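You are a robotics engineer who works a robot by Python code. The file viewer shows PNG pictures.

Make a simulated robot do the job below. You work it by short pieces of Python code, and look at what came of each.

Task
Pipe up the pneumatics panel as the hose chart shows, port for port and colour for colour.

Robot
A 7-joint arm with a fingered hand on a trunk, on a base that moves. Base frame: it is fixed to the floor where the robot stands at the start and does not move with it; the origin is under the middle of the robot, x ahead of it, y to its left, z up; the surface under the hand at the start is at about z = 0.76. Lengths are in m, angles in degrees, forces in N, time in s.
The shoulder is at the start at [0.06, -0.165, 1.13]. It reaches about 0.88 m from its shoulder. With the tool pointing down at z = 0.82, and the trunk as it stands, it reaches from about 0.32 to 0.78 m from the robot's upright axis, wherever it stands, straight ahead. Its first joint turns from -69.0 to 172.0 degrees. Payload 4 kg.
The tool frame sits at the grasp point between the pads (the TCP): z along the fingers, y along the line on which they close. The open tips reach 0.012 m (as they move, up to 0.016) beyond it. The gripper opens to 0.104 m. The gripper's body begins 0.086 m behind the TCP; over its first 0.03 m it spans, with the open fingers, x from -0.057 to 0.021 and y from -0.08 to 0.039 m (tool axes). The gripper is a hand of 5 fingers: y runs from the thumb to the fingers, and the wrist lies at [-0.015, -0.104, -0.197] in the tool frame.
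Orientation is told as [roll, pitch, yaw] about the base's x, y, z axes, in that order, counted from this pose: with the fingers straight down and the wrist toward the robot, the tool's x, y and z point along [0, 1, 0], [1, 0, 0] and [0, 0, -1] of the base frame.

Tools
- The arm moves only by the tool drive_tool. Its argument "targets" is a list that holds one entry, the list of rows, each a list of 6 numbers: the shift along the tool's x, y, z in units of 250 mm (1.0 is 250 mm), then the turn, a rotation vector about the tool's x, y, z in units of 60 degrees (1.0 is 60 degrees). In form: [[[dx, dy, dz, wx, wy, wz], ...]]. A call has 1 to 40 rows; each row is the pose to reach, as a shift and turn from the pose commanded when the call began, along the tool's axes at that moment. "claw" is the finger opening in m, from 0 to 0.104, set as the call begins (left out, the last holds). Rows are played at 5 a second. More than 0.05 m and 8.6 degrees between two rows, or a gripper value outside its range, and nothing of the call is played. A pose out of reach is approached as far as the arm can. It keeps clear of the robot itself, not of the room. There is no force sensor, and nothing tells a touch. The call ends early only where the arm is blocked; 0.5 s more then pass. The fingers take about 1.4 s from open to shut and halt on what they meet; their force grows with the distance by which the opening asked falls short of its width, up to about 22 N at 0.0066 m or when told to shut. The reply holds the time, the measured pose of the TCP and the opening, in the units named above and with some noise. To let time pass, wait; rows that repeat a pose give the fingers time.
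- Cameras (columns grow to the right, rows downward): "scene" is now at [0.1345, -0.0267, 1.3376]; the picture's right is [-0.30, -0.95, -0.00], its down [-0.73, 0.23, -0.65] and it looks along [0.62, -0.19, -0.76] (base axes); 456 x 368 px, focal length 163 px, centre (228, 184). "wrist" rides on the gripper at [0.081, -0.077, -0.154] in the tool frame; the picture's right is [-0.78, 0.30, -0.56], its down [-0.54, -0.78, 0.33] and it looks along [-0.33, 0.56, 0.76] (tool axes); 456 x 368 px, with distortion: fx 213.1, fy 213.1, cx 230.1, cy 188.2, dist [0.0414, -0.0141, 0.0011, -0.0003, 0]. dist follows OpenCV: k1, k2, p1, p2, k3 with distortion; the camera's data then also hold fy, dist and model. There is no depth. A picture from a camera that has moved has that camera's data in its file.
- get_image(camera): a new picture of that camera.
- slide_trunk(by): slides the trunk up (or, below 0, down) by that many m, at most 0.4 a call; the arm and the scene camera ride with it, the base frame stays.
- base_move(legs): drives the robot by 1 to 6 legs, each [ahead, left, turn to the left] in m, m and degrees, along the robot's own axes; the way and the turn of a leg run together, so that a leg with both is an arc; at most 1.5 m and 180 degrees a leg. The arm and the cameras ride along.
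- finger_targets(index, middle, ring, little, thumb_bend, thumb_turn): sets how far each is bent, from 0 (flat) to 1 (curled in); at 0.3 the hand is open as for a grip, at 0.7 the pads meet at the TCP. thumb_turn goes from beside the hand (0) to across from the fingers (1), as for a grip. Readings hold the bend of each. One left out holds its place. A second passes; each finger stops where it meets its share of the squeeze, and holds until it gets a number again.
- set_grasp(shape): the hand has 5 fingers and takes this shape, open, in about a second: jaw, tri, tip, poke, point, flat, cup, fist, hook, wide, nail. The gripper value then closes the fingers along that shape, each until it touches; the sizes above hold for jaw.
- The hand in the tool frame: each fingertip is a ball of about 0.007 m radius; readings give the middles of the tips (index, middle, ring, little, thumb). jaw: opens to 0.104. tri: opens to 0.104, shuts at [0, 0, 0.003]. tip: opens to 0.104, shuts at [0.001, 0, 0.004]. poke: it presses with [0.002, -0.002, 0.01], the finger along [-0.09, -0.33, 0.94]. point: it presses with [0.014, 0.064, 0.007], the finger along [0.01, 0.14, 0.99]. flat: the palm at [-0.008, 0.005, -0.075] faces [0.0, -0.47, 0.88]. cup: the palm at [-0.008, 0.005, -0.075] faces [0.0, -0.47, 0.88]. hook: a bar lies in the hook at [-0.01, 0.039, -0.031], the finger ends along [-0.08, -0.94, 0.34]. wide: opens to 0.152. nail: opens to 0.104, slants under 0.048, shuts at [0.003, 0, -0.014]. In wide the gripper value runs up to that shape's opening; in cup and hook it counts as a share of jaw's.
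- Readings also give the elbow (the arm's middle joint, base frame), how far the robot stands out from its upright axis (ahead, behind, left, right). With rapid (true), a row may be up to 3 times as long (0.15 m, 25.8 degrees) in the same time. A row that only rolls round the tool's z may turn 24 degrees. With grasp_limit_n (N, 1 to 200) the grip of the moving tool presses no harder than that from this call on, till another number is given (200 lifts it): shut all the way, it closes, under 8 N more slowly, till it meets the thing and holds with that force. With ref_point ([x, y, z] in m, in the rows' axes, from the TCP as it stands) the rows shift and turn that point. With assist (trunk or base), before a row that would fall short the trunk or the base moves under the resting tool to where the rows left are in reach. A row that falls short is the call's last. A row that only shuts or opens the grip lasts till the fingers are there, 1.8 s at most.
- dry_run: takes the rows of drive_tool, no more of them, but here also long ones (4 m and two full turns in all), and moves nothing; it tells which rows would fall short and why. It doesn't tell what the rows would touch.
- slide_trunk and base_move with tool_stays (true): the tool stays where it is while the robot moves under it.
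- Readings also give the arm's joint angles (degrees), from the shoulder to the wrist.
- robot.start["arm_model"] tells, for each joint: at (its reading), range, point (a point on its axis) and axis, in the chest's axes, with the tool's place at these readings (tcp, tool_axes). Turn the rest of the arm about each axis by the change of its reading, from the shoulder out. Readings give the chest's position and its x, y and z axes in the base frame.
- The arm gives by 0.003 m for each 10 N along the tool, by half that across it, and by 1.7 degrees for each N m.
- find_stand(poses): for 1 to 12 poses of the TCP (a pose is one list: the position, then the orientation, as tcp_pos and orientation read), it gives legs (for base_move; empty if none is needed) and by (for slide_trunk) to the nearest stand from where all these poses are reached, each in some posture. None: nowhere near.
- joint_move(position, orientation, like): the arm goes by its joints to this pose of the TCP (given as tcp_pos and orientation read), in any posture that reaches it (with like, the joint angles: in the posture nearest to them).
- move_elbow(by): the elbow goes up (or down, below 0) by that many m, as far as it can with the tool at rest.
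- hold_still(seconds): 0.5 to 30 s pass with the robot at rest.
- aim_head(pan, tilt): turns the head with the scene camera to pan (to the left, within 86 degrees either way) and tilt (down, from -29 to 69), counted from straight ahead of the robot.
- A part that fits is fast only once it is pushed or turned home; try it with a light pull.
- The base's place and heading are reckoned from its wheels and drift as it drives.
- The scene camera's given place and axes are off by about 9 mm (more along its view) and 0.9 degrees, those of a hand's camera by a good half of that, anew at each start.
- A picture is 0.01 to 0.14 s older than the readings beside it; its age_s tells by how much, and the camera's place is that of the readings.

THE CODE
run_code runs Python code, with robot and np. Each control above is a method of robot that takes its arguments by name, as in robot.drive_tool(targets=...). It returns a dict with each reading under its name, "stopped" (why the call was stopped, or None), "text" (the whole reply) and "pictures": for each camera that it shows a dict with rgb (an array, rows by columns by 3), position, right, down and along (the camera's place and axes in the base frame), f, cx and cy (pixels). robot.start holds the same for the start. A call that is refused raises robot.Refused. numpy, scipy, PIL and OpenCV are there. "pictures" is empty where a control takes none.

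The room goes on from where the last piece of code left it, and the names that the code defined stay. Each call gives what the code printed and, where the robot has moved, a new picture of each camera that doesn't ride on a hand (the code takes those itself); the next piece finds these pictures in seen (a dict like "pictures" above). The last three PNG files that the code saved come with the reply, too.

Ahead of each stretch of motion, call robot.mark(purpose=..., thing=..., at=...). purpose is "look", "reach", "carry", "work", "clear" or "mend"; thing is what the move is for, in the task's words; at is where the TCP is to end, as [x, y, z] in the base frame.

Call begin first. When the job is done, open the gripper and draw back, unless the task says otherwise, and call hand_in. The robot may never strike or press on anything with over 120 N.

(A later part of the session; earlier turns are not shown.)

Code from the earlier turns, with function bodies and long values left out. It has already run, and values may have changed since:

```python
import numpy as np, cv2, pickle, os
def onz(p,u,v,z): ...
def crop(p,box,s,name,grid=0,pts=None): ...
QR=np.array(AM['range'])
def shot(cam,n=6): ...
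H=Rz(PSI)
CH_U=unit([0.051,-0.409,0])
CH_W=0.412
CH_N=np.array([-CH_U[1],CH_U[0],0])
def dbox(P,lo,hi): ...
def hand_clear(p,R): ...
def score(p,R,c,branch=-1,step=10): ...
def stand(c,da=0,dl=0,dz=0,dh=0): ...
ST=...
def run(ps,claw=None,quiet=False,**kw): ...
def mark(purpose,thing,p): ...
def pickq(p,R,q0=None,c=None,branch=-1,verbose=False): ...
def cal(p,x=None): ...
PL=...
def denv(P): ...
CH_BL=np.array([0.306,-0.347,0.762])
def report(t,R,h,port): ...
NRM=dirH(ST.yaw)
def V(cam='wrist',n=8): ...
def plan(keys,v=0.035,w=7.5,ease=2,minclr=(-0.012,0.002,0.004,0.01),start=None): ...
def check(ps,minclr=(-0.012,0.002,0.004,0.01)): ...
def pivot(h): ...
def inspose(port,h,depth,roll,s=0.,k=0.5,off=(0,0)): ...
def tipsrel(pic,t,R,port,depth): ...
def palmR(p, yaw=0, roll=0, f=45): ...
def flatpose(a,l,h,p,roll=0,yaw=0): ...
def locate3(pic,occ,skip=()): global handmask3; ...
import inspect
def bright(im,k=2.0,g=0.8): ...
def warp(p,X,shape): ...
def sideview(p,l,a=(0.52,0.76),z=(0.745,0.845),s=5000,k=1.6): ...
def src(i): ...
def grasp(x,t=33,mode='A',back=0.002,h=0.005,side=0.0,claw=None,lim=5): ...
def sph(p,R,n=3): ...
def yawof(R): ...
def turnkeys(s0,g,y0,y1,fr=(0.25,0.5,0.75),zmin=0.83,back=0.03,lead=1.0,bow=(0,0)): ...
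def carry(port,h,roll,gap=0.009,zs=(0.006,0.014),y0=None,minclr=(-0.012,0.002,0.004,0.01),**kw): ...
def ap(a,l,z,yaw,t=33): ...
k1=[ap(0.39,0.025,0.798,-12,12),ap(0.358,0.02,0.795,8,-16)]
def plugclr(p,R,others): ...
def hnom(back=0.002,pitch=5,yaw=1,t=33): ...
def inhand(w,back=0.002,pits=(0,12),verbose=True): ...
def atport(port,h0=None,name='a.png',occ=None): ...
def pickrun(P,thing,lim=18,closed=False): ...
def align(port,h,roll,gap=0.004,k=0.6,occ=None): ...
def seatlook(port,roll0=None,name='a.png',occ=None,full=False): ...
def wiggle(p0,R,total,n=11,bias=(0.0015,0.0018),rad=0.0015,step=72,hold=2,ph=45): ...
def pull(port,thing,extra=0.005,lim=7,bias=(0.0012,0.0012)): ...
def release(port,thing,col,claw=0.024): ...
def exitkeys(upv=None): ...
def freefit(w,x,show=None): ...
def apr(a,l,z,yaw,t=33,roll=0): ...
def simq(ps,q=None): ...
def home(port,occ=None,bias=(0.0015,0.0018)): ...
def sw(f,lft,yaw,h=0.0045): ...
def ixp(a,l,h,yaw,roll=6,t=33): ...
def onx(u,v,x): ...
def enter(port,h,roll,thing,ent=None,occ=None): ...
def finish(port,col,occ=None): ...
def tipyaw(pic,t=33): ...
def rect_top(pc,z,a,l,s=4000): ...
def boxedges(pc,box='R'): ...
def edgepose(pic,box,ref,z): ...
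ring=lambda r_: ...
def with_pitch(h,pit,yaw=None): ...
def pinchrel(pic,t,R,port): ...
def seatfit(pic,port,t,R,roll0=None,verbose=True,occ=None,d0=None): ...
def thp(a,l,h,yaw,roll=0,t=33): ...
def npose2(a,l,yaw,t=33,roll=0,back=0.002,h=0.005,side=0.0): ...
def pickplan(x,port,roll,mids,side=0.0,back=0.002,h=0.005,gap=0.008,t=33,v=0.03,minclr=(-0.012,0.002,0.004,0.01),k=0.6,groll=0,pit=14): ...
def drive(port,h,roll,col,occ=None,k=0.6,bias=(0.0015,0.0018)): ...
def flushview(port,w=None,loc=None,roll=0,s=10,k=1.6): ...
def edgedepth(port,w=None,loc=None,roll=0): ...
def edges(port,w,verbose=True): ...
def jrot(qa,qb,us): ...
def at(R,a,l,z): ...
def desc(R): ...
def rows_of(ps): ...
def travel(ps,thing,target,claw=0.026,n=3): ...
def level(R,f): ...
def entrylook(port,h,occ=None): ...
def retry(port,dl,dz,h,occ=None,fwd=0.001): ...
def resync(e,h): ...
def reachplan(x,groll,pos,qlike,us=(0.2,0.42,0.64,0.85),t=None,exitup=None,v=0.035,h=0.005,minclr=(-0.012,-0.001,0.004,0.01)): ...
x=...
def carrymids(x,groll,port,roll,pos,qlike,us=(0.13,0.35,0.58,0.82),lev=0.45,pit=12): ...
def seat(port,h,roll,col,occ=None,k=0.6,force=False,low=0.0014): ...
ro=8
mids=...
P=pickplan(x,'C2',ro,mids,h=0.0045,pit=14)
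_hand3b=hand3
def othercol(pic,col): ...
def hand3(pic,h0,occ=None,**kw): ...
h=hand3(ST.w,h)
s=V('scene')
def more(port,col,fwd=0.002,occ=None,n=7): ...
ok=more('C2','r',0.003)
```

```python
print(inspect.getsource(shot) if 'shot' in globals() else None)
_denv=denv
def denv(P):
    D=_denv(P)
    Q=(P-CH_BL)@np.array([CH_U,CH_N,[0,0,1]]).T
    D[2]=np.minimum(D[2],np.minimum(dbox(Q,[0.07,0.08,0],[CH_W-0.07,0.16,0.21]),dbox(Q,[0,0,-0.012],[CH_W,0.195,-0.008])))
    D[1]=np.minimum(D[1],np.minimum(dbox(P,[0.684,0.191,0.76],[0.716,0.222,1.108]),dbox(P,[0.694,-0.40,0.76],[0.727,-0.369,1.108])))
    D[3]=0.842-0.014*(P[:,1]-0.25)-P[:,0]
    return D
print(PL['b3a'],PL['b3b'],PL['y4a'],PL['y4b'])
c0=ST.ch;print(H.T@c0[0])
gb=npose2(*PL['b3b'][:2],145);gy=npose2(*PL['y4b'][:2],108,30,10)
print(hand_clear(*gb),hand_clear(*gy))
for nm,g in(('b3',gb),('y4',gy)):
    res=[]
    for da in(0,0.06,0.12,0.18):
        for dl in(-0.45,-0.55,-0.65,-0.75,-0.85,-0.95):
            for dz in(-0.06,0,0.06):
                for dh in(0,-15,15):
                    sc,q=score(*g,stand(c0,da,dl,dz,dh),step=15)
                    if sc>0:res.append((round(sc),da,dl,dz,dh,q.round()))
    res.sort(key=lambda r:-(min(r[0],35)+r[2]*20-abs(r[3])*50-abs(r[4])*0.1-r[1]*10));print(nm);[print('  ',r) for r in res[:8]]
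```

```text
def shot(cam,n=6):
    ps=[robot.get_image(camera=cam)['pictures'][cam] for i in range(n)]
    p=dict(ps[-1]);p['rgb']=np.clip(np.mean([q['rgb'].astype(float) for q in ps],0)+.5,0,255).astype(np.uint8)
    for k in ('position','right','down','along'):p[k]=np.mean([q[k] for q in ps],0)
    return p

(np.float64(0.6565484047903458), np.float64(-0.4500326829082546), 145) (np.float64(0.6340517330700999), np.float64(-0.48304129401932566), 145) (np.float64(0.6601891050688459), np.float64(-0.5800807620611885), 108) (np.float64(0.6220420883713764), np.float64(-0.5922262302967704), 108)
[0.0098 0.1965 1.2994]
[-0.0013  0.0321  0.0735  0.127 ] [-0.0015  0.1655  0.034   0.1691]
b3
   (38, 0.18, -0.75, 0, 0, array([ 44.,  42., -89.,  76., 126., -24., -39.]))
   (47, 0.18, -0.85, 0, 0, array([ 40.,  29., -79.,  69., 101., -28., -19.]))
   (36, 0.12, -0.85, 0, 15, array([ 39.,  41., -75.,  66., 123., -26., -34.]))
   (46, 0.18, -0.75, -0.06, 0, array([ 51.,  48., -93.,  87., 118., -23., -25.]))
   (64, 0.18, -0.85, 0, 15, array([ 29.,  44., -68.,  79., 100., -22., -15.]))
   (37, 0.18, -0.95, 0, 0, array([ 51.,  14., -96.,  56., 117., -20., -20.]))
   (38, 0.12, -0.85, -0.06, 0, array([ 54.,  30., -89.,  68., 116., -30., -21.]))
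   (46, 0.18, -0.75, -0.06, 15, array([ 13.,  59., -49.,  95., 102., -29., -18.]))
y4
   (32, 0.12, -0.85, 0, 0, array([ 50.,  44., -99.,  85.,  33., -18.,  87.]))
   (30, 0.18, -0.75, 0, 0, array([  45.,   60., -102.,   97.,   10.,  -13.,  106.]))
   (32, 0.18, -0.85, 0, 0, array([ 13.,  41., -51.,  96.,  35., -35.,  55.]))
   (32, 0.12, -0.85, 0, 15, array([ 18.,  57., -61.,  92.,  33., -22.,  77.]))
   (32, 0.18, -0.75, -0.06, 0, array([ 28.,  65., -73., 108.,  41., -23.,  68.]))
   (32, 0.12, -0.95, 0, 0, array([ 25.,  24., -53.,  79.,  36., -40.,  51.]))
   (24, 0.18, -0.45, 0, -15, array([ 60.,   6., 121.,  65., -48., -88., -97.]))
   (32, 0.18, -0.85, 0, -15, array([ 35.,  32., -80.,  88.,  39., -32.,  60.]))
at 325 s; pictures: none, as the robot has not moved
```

```python
import inspect
import re,glob,os
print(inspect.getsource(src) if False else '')
def findsrc(name):
    fn=globals()[name]
    fnm=fn.__code__.co_filename;ln=fn.__code__.co_firstlineno
    txt=None
    if os.path.exists(fnm):txt=open(fnm).read()
    else:
        import linecache
        L=linecache.getlines(fnm);txt=''.join(L) if L else None
    if txt is None:
        for f in sorted(glob.glob('/workdir/lib*.py'),key=lambda s:-int(re.findall(r'\d+',s)[-1] if re.findall(r'\d+',s) else 0)):
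            t=open(f).read()
            if re.search(r'^def %s\('%name,t,re.M):
                L=t.split('\n')
                if ln-1<len(L) and L[ln-1].startswith('def '+name+'('):txt=t;fnm=f;break
    if txt is None:return '# %s: %s:%d not found'%(name,fnm,ln)
    L=txt.split('\n');out=[L[ln-1]]
    for s in L[ln:]:
        if s and not s[0].isspace():break
        out.append(s)
    return '# %s\n'%fnm+'\n'.join(out).rstrip()
for n in ['upd','sync','V','posed','mark','path','plan','check','run','scenefit','tdown','topdown','crop','hcat','vcat','hover','hoverfit','cal','show','handpose','collect','ports_in']:
    try:print(findsrc(n))
    except Exception as e:print(n,'ERR',e)
```

```text
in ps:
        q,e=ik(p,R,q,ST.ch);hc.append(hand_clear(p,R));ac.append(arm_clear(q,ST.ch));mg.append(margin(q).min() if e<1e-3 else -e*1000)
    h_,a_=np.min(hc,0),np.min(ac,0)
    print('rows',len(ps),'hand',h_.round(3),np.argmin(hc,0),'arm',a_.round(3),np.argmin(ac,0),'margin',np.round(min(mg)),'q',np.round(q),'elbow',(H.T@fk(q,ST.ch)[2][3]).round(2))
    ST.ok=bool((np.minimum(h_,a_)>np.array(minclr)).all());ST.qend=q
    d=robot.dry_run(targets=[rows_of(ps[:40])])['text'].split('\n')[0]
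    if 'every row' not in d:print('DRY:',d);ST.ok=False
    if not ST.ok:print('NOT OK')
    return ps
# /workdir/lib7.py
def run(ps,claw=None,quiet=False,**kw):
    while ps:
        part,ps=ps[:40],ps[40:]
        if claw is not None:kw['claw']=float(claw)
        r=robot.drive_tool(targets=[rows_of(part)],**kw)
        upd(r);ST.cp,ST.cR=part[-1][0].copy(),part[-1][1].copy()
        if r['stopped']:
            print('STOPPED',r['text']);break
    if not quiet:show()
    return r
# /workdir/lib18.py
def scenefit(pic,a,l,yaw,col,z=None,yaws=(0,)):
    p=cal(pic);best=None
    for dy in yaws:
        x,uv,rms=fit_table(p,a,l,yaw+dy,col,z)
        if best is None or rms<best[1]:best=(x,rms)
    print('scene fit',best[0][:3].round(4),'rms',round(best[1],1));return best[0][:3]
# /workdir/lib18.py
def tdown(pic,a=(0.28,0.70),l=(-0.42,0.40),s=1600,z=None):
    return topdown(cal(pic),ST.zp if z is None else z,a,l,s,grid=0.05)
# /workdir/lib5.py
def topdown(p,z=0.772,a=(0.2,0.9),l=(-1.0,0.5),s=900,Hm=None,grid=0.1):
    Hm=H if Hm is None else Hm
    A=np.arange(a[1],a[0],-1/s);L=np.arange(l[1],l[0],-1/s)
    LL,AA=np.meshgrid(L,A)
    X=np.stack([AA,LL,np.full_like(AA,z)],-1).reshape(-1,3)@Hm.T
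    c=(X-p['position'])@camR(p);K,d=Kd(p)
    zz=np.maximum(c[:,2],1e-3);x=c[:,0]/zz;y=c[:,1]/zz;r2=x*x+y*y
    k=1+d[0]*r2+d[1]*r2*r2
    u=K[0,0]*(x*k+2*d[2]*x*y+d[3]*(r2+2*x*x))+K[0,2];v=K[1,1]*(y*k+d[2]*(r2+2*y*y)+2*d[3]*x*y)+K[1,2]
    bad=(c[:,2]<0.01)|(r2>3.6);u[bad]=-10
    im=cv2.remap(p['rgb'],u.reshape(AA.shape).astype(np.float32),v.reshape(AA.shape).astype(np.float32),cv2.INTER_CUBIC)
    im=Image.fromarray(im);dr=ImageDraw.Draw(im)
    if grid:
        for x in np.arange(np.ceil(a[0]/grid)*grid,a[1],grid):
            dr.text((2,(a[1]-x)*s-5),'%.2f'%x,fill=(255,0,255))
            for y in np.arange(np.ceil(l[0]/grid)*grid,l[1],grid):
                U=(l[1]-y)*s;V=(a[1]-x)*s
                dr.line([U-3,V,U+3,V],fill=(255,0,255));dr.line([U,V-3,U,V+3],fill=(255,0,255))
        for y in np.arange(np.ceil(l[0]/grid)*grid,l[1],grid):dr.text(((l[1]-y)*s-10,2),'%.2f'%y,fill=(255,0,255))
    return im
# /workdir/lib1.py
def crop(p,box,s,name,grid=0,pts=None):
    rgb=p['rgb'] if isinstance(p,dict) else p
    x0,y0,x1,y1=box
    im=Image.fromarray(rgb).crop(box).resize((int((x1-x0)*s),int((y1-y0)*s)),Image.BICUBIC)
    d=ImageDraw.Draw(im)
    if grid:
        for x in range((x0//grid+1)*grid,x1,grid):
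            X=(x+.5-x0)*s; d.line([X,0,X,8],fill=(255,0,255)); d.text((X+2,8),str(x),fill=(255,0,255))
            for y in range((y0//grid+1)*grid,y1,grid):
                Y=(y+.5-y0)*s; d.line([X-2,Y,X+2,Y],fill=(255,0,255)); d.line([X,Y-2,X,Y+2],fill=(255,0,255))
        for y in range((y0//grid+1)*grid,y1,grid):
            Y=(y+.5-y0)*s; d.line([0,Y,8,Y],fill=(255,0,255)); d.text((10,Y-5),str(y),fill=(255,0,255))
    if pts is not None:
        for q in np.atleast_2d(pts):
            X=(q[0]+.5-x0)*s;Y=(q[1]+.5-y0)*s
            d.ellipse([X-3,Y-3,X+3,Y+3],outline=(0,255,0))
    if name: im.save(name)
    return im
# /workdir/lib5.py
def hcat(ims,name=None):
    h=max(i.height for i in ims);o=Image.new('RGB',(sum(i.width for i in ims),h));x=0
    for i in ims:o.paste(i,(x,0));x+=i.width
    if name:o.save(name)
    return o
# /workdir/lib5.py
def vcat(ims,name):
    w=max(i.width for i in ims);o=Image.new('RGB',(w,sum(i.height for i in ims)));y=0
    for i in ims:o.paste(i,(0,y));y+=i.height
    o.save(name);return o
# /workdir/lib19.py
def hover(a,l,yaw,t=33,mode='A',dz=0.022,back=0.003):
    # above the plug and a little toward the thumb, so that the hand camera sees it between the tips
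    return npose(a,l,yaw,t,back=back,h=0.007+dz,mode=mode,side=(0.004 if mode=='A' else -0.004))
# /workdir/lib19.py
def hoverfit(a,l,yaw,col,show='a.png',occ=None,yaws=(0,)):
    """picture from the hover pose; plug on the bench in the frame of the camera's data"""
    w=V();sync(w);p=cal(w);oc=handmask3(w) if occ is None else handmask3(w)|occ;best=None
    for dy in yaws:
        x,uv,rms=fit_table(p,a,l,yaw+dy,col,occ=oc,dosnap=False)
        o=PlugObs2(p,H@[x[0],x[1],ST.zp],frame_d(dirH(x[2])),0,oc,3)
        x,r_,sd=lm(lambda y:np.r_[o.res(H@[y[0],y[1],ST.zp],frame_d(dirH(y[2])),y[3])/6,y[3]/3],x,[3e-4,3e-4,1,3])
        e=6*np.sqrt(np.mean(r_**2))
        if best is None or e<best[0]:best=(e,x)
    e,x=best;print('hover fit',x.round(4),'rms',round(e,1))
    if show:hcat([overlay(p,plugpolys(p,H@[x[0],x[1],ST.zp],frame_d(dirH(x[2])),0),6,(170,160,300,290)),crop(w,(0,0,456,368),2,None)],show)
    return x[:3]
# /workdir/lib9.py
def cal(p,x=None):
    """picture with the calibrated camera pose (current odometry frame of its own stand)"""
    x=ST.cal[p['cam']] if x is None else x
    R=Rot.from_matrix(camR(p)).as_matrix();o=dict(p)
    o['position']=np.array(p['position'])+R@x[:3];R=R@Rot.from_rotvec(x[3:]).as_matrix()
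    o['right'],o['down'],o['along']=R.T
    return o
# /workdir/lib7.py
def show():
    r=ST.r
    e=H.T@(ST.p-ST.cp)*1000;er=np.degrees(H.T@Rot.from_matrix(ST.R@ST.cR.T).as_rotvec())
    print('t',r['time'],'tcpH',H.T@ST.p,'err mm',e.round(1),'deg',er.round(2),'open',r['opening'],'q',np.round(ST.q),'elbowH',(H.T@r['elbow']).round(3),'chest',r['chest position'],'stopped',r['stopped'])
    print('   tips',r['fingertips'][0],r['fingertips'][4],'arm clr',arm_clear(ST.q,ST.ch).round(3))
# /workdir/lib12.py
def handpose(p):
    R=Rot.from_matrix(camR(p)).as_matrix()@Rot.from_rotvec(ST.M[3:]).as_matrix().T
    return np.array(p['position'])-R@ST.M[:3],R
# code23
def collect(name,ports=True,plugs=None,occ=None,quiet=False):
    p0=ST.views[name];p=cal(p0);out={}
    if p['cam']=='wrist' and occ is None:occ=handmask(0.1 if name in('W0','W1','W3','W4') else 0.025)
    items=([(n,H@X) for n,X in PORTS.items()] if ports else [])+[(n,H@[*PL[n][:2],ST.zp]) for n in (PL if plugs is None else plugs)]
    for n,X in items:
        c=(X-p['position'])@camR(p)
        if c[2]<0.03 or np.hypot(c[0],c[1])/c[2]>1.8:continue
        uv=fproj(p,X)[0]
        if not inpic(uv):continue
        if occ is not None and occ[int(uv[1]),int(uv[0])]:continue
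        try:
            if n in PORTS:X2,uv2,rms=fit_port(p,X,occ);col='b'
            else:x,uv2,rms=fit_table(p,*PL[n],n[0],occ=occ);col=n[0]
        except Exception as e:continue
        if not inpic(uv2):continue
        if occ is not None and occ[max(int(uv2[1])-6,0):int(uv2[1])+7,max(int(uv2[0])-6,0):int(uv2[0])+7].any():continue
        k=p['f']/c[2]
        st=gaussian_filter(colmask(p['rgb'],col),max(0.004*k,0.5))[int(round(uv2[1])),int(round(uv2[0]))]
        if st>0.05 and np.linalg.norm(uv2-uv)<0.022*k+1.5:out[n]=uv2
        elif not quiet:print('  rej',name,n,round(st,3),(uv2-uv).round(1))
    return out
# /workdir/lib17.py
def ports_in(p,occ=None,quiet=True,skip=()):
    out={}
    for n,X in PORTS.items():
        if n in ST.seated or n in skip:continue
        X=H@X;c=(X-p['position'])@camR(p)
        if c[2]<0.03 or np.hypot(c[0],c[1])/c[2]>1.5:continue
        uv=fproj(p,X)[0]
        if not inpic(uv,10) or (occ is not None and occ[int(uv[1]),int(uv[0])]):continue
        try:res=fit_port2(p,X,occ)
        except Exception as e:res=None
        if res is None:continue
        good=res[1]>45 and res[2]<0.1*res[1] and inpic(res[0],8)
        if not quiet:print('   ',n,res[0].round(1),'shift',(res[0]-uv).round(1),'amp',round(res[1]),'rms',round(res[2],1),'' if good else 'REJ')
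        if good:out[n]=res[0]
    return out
at 325 s; pictures: none, as the robot has not moved
```

```python
for n in ['upd','sync','V','posed','mark','path','plan','check','drive','more','pull','retry','resync','entrylook','seatlook','edges','flushview','inspose','hnom']:
    try:print(findsrc(n))
    except Exception as e:print(n,'ERR',e)
```

```text
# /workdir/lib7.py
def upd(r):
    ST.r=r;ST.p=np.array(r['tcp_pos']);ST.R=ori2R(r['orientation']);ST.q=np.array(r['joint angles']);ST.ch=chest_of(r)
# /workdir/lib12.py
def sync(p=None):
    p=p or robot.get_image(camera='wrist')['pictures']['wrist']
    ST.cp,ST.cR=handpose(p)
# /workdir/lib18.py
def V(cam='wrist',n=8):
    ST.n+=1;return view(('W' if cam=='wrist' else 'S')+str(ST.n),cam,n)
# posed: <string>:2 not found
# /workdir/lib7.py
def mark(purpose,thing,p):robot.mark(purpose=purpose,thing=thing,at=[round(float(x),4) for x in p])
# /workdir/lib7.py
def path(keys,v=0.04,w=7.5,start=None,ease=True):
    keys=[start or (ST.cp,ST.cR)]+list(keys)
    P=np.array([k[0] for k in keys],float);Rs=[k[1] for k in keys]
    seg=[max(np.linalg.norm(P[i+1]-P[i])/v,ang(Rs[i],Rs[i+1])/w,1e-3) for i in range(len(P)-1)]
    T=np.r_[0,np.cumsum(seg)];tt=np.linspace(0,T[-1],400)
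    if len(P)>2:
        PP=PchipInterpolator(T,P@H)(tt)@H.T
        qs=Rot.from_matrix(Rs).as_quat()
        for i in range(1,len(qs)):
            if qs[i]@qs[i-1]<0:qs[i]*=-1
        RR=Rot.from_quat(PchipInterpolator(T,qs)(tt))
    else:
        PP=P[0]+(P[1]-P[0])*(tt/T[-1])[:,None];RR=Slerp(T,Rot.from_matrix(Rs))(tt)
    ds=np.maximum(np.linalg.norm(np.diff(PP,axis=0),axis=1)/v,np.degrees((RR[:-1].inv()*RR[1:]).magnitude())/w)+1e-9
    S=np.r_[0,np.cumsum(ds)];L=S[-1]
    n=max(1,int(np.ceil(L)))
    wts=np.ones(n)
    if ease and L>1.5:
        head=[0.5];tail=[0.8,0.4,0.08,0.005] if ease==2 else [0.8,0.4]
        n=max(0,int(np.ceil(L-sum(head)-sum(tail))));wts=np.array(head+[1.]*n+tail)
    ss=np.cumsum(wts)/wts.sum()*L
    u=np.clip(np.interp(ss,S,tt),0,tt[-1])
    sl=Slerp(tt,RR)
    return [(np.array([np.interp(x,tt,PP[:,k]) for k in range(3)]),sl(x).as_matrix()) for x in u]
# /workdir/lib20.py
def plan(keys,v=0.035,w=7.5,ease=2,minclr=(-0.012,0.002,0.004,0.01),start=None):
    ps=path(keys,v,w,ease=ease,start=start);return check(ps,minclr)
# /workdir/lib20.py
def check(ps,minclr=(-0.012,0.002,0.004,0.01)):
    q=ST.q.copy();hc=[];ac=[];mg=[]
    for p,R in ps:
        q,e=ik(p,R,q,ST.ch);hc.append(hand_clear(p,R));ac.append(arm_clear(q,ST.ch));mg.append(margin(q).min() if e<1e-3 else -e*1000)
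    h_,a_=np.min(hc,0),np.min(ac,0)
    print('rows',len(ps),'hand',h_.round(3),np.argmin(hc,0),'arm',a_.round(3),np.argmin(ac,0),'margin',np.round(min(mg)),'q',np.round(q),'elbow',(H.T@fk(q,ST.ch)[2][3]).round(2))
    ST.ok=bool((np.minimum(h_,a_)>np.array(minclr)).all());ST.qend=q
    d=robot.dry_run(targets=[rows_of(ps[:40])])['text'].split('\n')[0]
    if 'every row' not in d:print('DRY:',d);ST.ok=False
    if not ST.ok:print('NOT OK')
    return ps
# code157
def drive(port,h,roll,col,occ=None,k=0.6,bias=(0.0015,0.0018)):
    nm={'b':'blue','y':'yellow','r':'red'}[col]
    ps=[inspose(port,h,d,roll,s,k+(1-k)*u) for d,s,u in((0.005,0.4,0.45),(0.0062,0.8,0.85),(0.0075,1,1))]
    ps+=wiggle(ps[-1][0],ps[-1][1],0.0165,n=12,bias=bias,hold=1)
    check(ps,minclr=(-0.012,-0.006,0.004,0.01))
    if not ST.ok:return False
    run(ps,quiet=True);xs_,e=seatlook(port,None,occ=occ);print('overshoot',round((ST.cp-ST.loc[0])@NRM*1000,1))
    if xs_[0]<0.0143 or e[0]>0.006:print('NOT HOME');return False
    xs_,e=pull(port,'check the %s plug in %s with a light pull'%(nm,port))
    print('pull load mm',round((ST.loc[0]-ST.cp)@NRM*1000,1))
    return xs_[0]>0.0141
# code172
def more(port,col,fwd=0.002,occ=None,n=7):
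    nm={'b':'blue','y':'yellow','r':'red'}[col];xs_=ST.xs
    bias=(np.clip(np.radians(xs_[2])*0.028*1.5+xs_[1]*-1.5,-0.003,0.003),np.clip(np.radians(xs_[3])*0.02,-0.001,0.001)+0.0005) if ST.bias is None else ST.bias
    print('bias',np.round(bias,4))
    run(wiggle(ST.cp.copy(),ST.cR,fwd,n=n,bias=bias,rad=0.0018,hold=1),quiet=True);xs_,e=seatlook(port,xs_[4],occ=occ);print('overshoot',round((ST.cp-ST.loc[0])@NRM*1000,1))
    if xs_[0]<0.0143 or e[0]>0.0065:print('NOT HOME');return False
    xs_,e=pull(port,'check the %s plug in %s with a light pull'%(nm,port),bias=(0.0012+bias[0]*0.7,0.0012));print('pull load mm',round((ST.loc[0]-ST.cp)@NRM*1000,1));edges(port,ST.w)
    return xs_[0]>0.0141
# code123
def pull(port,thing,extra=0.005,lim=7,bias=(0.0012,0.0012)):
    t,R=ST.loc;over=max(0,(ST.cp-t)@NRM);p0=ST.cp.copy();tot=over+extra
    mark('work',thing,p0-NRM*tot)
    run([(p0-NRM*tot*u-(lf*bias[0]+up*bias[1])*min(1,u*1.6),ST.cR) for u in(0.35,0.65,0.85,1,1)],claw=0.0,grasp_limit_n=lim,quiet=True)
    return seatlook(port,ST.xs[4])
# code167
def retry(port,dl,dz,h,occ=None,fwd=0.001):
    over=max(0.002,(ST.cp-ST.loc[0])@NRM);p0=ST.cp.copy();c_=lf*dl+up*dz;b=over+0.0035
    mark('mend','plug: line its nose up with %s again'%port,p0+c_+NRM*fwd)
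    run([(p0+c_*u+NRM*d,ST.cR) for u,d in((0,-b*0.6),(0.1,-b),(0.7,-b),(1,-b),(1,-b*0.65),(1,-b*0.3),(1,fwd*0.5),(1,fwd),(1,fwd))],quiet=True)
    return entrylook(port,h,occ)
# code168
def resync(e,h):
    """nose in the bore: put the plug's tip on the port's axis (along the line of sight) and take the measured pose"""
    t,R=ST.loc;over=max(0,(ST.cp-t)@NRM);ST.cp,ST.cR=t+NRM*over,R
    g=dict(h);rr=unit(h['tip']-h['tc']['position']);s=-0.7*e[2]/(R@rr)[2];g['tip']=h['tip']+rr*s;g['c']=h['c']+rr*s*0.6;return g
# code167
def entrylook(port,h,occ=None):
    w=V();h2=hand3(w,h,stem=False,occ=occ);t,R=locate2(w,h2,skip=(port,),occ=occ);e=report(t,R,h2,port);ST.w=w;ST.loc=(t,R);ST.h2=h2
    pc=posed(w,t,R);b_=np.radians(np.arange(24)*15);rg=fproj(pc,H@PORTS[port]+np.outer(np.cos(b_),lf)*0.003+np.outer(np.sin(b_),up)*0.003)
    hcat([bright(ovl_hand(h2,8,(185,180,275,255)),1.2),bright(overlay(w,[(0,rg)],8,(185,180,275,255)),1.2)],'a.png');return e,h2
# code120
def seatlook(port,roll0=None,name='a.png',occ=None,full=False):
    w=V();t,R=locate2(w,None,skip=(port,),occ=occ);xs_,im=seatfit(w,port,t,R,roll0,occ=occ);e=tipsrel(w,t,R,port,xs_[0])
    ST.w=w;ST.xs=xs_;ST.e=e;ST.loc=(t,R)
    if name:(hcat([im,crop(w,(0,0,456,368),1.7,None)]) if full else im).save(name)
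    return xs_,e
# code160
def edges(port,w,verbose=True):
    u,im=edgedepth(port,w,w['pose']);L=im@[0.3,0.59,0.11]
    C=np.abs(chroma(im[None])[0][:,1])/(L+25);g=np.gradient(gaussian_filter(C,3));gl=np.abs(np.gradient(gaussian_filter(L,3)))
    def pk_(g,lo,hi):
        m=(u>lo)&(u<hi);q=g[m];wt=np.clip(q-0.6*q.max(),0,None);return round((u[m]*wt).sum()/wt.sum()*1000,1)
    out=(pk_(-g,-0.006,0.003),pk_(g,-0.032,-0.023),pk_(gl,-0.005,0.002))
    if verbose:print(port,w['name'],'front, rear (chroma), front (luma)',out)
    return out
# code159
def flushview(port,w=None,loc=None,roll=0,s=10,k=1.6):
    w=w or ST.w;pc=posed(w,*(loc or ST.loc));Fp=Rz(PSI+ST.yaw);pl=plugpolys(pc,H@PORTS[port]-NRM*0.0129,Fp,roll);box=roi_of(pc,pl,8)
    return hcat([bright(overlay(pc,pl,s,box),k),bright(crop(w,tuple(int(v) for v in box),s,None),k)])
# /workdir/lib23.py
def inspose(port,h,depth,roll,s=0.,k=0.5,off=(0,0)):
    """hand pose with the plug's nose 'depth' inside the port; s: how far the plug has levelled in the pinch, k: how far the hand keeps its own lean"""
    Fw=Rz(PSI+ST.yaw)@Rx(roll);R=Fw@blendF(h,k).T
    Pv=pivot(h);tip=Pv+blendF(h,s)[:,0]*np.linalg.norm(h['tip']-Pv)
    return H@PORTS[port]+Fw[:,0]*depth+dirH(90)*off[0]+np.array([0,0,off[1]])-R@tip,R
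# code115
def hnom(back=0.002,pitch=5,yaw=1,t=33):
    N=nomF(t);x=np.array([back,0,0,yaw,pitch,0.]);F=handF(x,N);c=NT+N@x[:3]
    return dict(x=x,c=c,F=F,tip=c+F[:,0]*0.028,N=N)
at 325 s; pictures: none, as the robot has not moved
```

```python
for n in ['denv','hand_clear','arm_clear','score','stand','pickq','jrot','desc','level','ik','fk','margin','plugR','npose','dirH','report','inhand','hand3','fit_table','fit_port','fit_port2']:
    try:print(findsrc(n))
    except Exception as e:print(n,'ERR',e)
print({k:(v if np.size(v)<20 and not isinstance(v,dict) else type(v)) for k,v in vars(ST).items() if not k.startswith('__') and not isinstance(v,(list,tuple))})
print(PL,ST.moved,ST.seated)
```

```text
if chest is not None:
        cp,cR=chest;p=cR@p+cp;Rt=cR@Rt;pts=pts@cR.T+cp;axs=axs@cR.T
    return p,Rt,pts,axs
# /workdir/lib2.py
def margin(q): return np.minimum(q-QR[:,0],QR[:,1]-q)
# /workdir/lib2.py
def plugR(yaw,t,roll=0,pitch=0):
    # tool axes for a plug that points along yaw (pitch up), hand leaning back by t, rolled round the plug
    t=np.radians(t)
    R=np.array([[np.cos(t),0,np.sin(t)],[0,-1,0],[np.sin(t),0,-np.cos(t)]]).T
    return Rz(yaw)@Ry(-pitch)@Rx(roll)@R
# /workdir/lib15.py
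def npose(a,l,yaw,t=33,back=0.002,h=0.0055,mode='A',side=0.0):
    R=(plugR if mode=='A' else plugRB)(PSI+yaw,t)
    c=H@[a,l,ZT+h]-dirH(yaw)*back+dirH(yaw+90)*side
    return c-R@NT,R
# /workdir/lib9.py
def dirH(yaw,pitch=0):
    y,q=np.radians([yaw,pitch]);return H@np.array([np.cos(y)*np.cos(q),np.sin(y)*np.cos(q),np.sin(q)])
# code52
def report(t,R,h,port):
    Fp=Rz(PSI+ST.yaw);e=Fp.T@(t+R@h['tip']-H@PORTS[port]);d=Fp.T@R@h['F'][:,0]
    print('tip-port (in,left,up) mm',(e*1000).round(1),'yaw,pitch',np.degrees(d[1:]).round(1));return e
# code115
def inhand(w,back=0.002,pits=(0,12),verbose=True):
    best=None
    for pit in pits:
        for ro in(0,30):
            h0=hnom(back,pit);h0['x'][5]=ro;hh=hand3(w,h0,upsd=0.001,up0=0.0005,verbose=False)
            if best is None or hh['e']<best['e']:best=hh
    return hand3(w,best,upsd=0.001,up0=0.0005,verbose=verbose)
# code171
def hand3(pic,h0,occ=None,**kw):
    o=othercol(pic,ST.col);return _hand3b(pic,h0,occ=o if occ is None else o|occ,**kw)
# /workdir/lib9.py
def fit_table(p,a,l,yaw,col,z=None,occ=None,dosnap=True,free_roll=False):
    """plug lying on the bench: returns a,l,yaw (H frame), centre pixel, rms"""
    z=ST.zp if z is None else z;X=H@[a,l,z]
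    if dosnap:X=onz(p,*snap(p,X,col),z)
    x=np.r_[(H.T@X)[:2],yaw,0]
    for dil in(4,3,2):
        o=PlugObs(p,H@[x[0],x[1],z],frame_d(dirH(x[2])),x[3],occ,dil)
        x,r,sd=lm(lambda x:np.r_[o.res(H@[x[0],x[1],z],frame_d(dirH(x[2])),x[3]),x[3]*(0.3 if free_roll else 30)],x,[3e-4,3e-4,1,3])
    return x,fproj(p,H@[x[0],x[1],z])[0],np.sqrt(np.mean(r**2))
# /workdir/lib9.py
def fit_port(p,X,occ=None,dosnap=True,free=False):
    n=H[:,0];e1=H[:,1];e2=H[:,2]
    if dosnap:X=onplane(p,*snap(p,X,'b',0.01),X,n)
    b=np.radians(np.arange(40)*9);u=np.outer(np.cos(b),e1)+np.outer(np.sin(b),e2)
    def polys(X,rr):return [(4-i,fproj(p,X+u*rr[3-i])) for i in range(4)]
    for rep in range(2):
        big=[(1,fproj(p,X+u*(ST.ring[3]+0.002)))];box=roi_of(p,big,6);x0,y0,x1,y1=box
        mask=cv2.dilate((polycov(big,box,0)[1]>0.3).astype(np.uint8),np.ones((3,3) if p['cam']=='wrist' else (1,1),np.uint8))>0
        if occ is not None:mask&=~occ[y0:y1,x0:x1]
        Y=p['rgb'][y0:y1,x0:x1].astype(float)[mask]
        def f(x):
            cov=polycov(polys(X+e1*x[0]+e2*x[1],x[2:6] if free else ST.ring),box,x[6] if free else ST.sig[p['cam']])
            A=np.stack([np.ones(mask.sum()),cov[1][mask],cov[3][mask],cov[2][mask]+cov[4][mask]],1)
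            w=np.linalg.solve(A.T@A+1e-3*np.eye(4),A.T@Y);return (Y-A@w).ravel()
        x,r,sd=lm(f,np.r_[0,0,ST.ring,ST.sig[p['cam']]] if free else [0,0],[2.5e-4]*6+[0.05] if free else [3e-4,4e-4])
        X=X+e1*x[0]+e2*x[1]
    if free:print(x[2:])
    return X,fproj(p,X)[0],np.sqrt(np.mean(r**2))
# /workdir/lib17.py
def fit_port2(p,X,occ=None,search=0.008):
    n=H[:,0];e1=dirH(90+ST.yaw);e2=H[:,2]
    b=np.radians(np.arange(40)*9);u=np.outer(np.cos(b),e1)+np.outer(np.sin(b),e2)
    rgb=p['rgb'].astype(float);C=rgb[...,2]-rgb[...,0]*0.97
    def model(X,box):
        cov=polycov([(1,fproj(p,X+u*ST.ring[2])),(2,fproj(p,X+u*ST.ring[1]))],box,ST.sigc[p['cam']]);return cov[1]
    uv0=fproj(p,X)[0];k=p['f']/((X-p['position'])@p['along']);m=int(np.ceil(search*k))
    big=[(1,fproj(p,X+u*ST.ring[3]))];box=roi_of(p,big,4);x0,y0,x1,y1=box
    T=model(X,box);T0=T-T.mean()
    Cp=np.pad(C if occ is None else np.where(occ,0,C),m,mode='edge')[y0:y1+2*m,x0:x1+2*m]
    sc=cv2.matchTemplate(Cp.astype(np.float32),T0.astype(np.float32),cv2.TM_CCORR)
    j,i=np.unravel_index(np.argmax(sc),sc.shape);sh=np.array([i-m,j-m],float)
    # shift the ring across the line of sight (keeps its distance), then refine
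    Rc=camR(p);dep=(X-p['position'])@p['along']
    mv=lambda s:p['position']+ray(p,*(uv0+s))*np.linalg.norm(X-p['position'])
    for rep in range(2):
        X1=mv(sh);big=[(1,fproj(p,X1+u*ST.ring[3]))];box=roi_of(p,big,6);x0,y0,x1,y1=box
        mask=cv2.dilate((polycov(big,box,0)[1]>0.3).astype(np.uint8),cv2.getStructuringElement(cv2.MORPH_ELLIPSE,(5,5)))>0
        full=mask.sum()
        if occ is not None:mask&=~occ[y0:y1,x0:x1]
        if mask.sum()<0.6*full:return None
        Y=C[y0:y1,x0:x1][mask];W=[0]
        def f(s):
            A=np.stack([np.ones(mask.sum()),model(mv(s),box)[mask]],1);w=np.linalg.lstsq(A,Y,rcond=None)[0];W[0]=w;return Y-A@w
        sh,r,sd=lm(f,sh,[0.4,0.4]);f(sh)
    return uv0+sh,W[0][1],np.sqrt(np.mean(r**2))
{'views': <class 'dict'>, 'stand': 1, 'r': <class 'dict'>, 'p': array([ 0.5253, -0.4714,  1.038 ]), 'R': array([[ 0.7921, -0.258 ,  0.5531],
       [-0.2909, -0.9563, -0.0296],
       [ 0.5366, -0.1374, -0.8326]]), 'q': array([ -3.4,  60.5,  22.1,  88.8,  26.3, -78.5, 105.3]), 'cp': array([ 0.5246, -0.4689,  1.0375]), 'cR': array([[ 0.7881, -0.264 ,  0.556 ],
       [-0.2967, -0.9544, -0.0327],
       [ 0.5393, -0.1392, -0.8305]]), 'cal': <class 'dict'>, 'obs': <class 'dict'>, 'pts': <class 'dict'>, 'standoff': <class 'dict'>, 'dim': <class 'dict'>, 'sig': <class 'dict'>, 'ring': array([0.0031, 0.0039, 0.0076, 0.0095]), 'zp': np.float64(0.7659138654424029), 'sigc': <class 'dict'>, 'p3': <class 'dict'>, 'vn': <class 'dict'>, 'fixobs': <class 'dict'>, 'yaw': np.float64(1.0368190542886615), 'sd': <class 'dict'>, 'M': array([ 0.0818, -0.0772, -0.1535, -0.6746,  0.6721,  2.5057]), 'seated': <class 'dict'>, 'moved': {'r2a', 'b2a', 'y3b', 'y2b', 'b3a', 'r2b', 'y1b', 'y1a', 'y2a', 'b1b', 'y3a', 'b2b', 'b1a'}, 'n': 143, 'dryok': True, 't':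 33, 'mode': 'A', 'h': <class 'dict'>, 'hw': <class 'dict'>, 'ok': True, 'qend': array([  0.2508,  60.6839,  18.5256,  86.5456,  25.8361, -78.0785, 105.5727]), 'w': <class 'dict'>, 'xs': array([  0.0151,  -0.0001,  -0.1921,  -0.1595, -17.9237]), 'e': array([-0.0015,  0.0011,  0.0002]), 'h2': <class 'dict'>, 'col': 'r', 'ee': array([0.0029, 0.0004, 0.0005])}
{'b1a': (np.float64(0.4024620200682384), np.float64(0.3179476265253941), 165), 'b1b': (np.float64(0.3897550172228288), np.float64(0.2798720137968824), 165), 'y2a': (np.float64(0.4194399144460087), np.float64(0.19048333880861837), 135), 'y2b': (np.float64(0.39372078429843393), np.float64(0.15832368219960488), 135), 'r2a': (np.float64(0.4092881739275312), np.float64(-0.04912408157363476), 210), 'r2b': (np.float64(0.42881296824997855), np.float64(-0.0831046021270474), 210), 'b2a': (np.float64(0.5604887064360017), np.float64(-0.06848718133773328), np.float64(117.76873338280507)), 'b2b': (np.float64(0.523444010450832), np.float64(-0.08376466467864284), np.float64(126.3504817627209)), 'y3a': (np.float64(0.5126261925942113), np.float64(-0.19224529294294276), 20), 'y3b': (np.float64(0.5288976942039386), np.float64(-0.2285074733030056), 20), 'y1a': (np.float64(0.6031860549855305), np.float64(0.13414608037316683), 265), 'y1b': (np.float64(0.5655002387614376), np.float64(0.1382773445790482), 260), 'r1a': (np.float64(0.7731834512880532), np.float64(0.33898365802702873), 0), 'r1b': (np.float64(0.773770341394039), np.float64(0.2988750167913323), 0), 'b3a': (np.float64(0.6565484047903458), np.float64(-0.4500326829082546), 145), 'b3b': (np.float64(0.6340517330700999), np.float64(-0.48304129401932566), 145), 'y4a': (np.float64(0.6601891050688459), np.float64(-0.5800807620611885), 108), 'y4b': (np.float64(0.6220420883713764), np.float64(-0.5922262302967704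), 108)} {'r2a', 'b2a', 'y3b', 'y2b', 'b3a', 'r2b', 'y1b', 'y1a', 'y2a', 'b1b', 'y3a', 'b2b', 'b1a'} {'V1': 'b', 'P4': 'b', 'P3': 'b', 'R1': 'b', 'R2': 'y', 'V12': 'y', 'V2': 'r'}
at 325 s; pictures: none, as the robot has not moved
```

```python
for n in ['denv','hand_clear','arm_clear','score','stand','pickq','jrot','desc','level','ik','view','chest_of','ori2R']:
    try:print(findsrc(n))
    except Exception as e:print(n,'ERR',e)
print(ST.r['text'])
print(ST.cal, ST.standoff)
s=V('scene');w=V()
crop(s,(0,0,456,368),2.5,'a.png');crop(w,(0,0,456,368),2,'b.png')
```

```text
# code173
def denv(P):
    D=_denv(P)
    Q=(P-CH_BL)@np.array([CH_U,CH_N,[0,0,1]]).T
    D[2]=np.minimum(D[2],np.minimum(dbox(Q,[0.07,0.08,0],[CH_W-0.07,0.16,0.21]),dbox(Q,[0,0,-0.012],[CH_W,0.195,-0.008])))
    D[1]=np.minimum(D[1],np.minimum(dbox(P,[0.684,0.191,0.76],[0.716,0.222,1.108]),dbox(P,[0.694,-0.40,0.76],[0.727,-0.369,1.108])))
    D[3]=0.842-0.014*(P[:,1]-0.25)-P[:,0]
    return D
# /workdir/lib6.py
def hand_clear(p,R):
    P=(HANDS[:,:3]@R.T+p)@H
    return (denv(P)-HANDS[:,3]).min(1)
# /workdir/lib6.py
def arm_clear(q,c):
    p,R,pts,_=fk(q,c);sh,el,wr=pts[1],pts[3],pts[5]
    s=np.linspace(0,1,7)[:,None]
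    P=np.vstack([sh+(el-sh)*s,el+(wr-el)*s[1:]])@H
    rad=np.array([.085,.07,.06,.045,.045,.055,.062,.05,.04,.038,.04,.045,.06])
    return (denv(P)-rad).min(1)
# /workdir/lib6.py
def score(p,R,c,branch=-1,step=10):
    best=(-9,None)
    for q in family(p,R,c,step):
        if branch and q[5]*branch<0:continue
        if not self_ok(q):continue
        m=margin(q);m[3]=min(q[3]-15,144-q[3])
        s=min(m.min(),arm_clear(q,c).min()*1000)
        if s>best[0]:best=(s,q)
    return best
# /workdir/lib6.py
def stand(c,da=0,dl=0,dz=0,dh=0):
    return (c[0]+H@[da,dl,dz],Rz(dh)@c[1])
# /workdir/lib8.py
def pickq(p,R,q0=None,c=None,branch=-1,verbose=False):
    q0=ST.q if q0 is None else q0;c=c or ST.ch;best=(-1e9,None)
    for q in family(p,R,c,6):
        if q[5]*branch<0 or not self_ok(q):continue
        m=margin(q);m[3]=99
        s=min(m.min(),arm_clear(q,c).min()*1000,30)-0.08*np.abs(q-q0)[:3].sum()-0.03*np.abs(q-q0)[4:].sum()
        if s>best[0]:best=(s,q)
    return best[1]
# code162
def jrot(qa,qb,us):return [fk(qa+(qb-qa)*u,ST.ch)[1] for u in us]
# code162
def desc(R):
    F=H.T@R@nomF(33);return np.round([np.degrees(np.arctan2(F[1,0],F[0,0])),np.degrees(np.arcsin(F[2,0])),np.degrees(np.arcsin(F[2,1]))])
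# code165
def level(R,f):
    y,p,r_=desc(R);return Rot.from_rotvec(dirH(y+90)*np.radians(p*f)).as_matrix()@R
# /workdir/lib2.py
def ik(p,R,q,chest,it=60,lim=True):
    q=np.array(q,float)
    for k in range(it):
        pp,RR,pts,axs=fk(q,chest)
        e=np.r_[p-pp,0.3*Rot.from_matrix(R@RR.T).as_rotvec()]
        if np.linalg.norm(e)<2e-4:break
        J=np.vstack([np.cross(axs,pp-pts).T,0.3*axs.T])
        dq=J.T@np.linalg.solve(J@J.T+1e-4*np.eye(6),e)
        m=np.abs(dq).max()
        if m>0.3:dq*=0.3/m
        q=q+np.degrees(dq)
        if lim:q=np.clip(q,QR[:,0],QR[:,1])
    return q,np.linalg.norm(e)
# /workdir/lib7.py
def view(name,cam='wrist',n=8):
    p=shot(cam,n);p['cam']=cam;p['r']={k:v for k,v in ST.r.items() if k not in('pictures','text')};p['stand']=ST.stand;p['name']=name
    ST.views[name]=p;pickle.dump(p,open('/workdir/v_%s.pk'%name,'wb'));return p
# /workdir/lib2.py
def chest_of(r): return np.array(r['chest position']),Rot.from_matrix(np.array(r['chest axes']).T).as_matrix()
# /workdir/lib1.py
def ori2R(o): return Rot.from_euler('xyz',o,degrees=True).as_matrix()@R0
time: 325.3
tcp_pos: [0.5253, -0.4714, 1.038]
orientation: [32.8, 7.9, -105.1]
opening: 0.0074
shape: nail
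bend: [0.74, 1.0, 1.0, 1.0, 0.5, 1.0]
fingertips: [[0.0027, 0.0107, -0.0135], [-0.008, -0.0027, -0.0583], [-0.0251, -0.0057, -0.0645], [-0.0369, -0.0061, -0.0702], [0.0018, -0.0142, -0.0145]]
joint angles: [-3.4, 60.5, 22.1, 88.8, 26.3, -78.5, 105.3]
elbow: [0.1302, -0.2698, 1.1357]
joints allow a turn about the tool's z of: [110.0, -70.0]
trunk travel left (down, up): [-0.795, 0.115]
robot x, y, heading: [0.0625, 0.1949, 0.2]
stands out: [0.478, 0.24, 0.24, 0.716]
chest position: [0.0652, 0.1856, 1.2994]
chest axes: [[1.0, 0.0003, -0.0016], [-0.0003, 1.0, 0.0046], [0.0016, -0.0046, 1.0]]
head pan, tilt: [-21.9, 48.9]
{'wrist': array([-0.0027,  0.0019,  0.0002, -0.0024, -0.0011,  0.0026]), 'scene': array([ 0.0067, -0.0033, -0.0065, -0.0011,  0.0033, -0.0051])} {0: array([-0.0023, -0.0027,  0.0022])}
at 325 s; pictures: a.png, b.png
```

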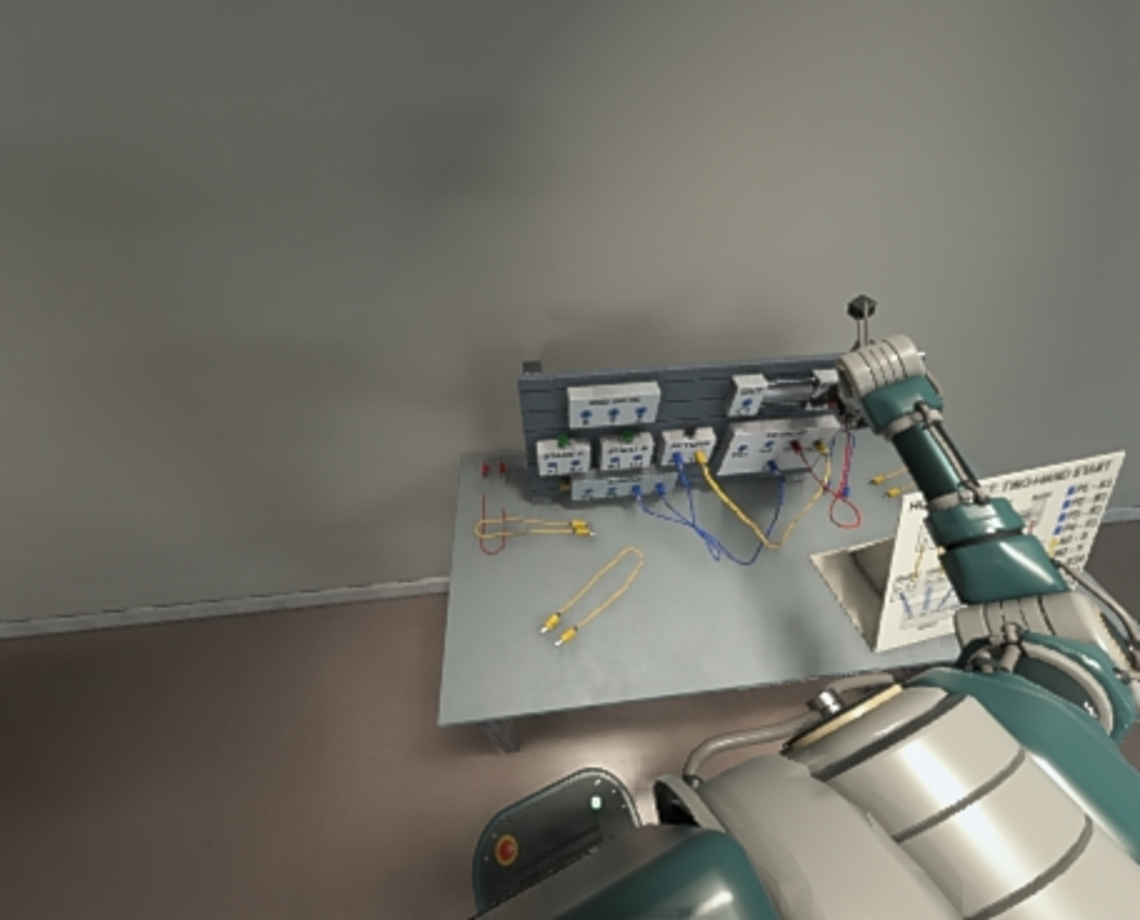

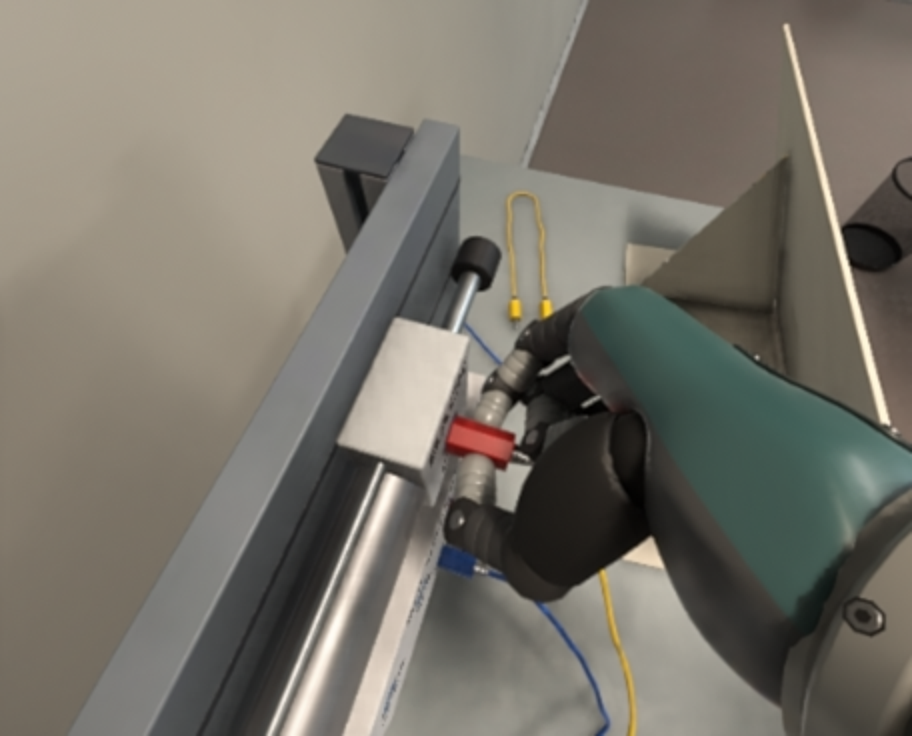

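```python
sc=[(k,v['stand'],v['r'].get('head pan, tilt'),v['r'].get('time')) for k,v in ST.views.items() if v['cam']=='scene'];print(sc[:12],len(sc))
pw=cal(w)
for uv in[(435,124),(422,120),(448,130)]:
    print(uv,(H.T@onz(pw,*uv,0.0)).round(3))
k0=sc[0][0];s0=ST.views[k0]
crop(s0,(0,0,456,368),2.5,'a.png',grid=50)
k1=sc[1][0];crop(ST.views[k1],(0,0,456,368),2.5,'b.png',grid=50)
for n in ['_denv','family','self_ok','dbox']:
    try:print(findsrc(n))
    except Exception as e:print(n,'ERR',e)
print(QR,CH_BL,CH_U,CH_N,CH_W)
```

```text
Traceback (most recent call last):
  File "code180", line 1, in <module>
    sc=[(k,v['stand'],v['r'].get('head pan, tilt'),v['r'].get('time')) for k,v in ST.views.items() if v['cam']=='scene'];print(sc[:12],len(sc))
                      ~^^^^^
KeyError: 'r'
at 325 s; pictures: none, as the robot has not moved
```

```python
sc=[(k,v.get('stand'),v.get('r',{}).get('head pan, tilt'),v.get('r',{}).get('time')) for k,v in ST.views.items() if v['cam']=='scene'];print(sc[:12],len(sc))
pw=cal(w)
for uv in[(435,124),(422,120),(448,130)]:
    print(uv,(H.T@onz(pw,*uv,0.0)).round(3))
k0=sc[0][0];s0=ST.views[k0]
crop(s0,(0,0,456,368),2.5,'a.png',grid=50)
k1=sc[1][0];crop(ST.views[k1],(0,0,456,368),2.5,'b.png',grid=50)
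for n in ['_denv','family','self_ok','dbox']:
    try:print(findsrc(n))
    except Exception as e:print(n,'ERR',e)
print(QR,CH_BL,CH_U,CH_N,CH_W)
```

```text
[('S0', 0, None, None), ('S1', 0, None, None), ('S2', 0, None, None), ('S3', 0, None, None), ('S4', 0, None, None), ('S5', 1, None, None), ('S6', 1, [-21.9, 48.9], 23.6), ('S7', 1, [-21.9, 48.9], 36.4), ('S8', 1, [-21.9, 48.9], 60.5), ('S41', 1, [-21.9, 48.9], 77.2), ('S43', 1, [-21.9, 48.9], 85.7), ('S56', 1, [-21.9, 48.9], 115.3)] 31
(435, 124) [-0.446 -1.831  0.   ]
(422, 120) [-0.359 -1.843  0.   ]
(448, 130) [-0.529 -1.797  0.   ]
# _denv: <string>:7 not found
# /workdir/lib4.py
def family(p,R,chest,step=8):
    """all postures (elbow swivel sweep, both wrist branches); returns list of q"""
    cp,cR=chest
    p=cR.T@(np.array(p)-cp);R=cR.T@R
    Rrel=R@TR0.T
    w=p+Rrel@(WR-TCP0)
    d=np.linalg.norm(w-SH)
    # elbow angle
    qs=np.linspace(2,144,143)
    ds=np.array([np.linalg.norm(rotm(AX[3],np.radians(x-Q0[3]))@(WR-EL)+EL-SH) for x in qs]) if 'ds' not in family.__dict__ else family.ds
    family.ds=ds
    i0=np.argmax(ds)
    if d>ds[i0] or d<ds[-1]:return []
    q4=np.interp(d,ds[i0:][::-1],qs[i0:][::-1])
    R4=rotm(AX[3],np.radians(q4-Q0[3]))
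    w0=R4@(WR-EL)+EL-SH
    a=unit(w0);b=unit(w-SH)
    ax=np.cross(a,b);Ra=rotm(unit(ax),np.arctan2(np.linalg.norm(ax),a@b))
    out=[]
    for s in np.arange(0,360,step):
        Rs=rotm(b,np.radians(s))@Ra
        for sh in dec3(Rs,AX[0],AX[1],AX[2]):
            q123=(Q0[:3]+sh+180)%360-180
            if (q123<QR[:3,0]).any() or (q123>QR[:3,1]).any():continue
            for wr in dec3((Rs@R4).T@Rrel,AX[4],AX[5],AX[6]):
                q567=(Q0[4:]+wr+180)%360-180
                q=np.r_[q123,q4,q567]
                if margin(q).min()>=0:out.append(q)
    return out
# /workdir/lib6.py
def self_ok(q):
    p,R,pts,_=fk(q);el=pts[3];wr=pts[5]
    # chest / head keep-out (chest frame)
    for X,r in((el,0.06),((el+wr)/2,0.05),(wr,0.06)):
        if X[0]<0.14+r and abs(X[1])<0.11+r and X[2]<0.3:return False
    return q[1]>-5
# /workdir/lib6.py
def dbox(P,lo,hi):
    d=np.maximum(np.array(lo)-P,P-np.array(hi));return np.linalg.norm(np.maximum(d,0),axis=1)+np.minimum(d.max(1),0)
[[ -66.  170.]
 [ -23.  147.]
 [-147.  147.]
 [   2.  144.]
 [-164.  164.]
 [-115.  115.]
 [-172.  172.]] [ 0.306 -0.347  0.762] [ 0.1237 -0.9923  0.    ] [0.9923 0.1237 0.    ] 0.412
at 325 s; pictures: a.png, b.png
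```

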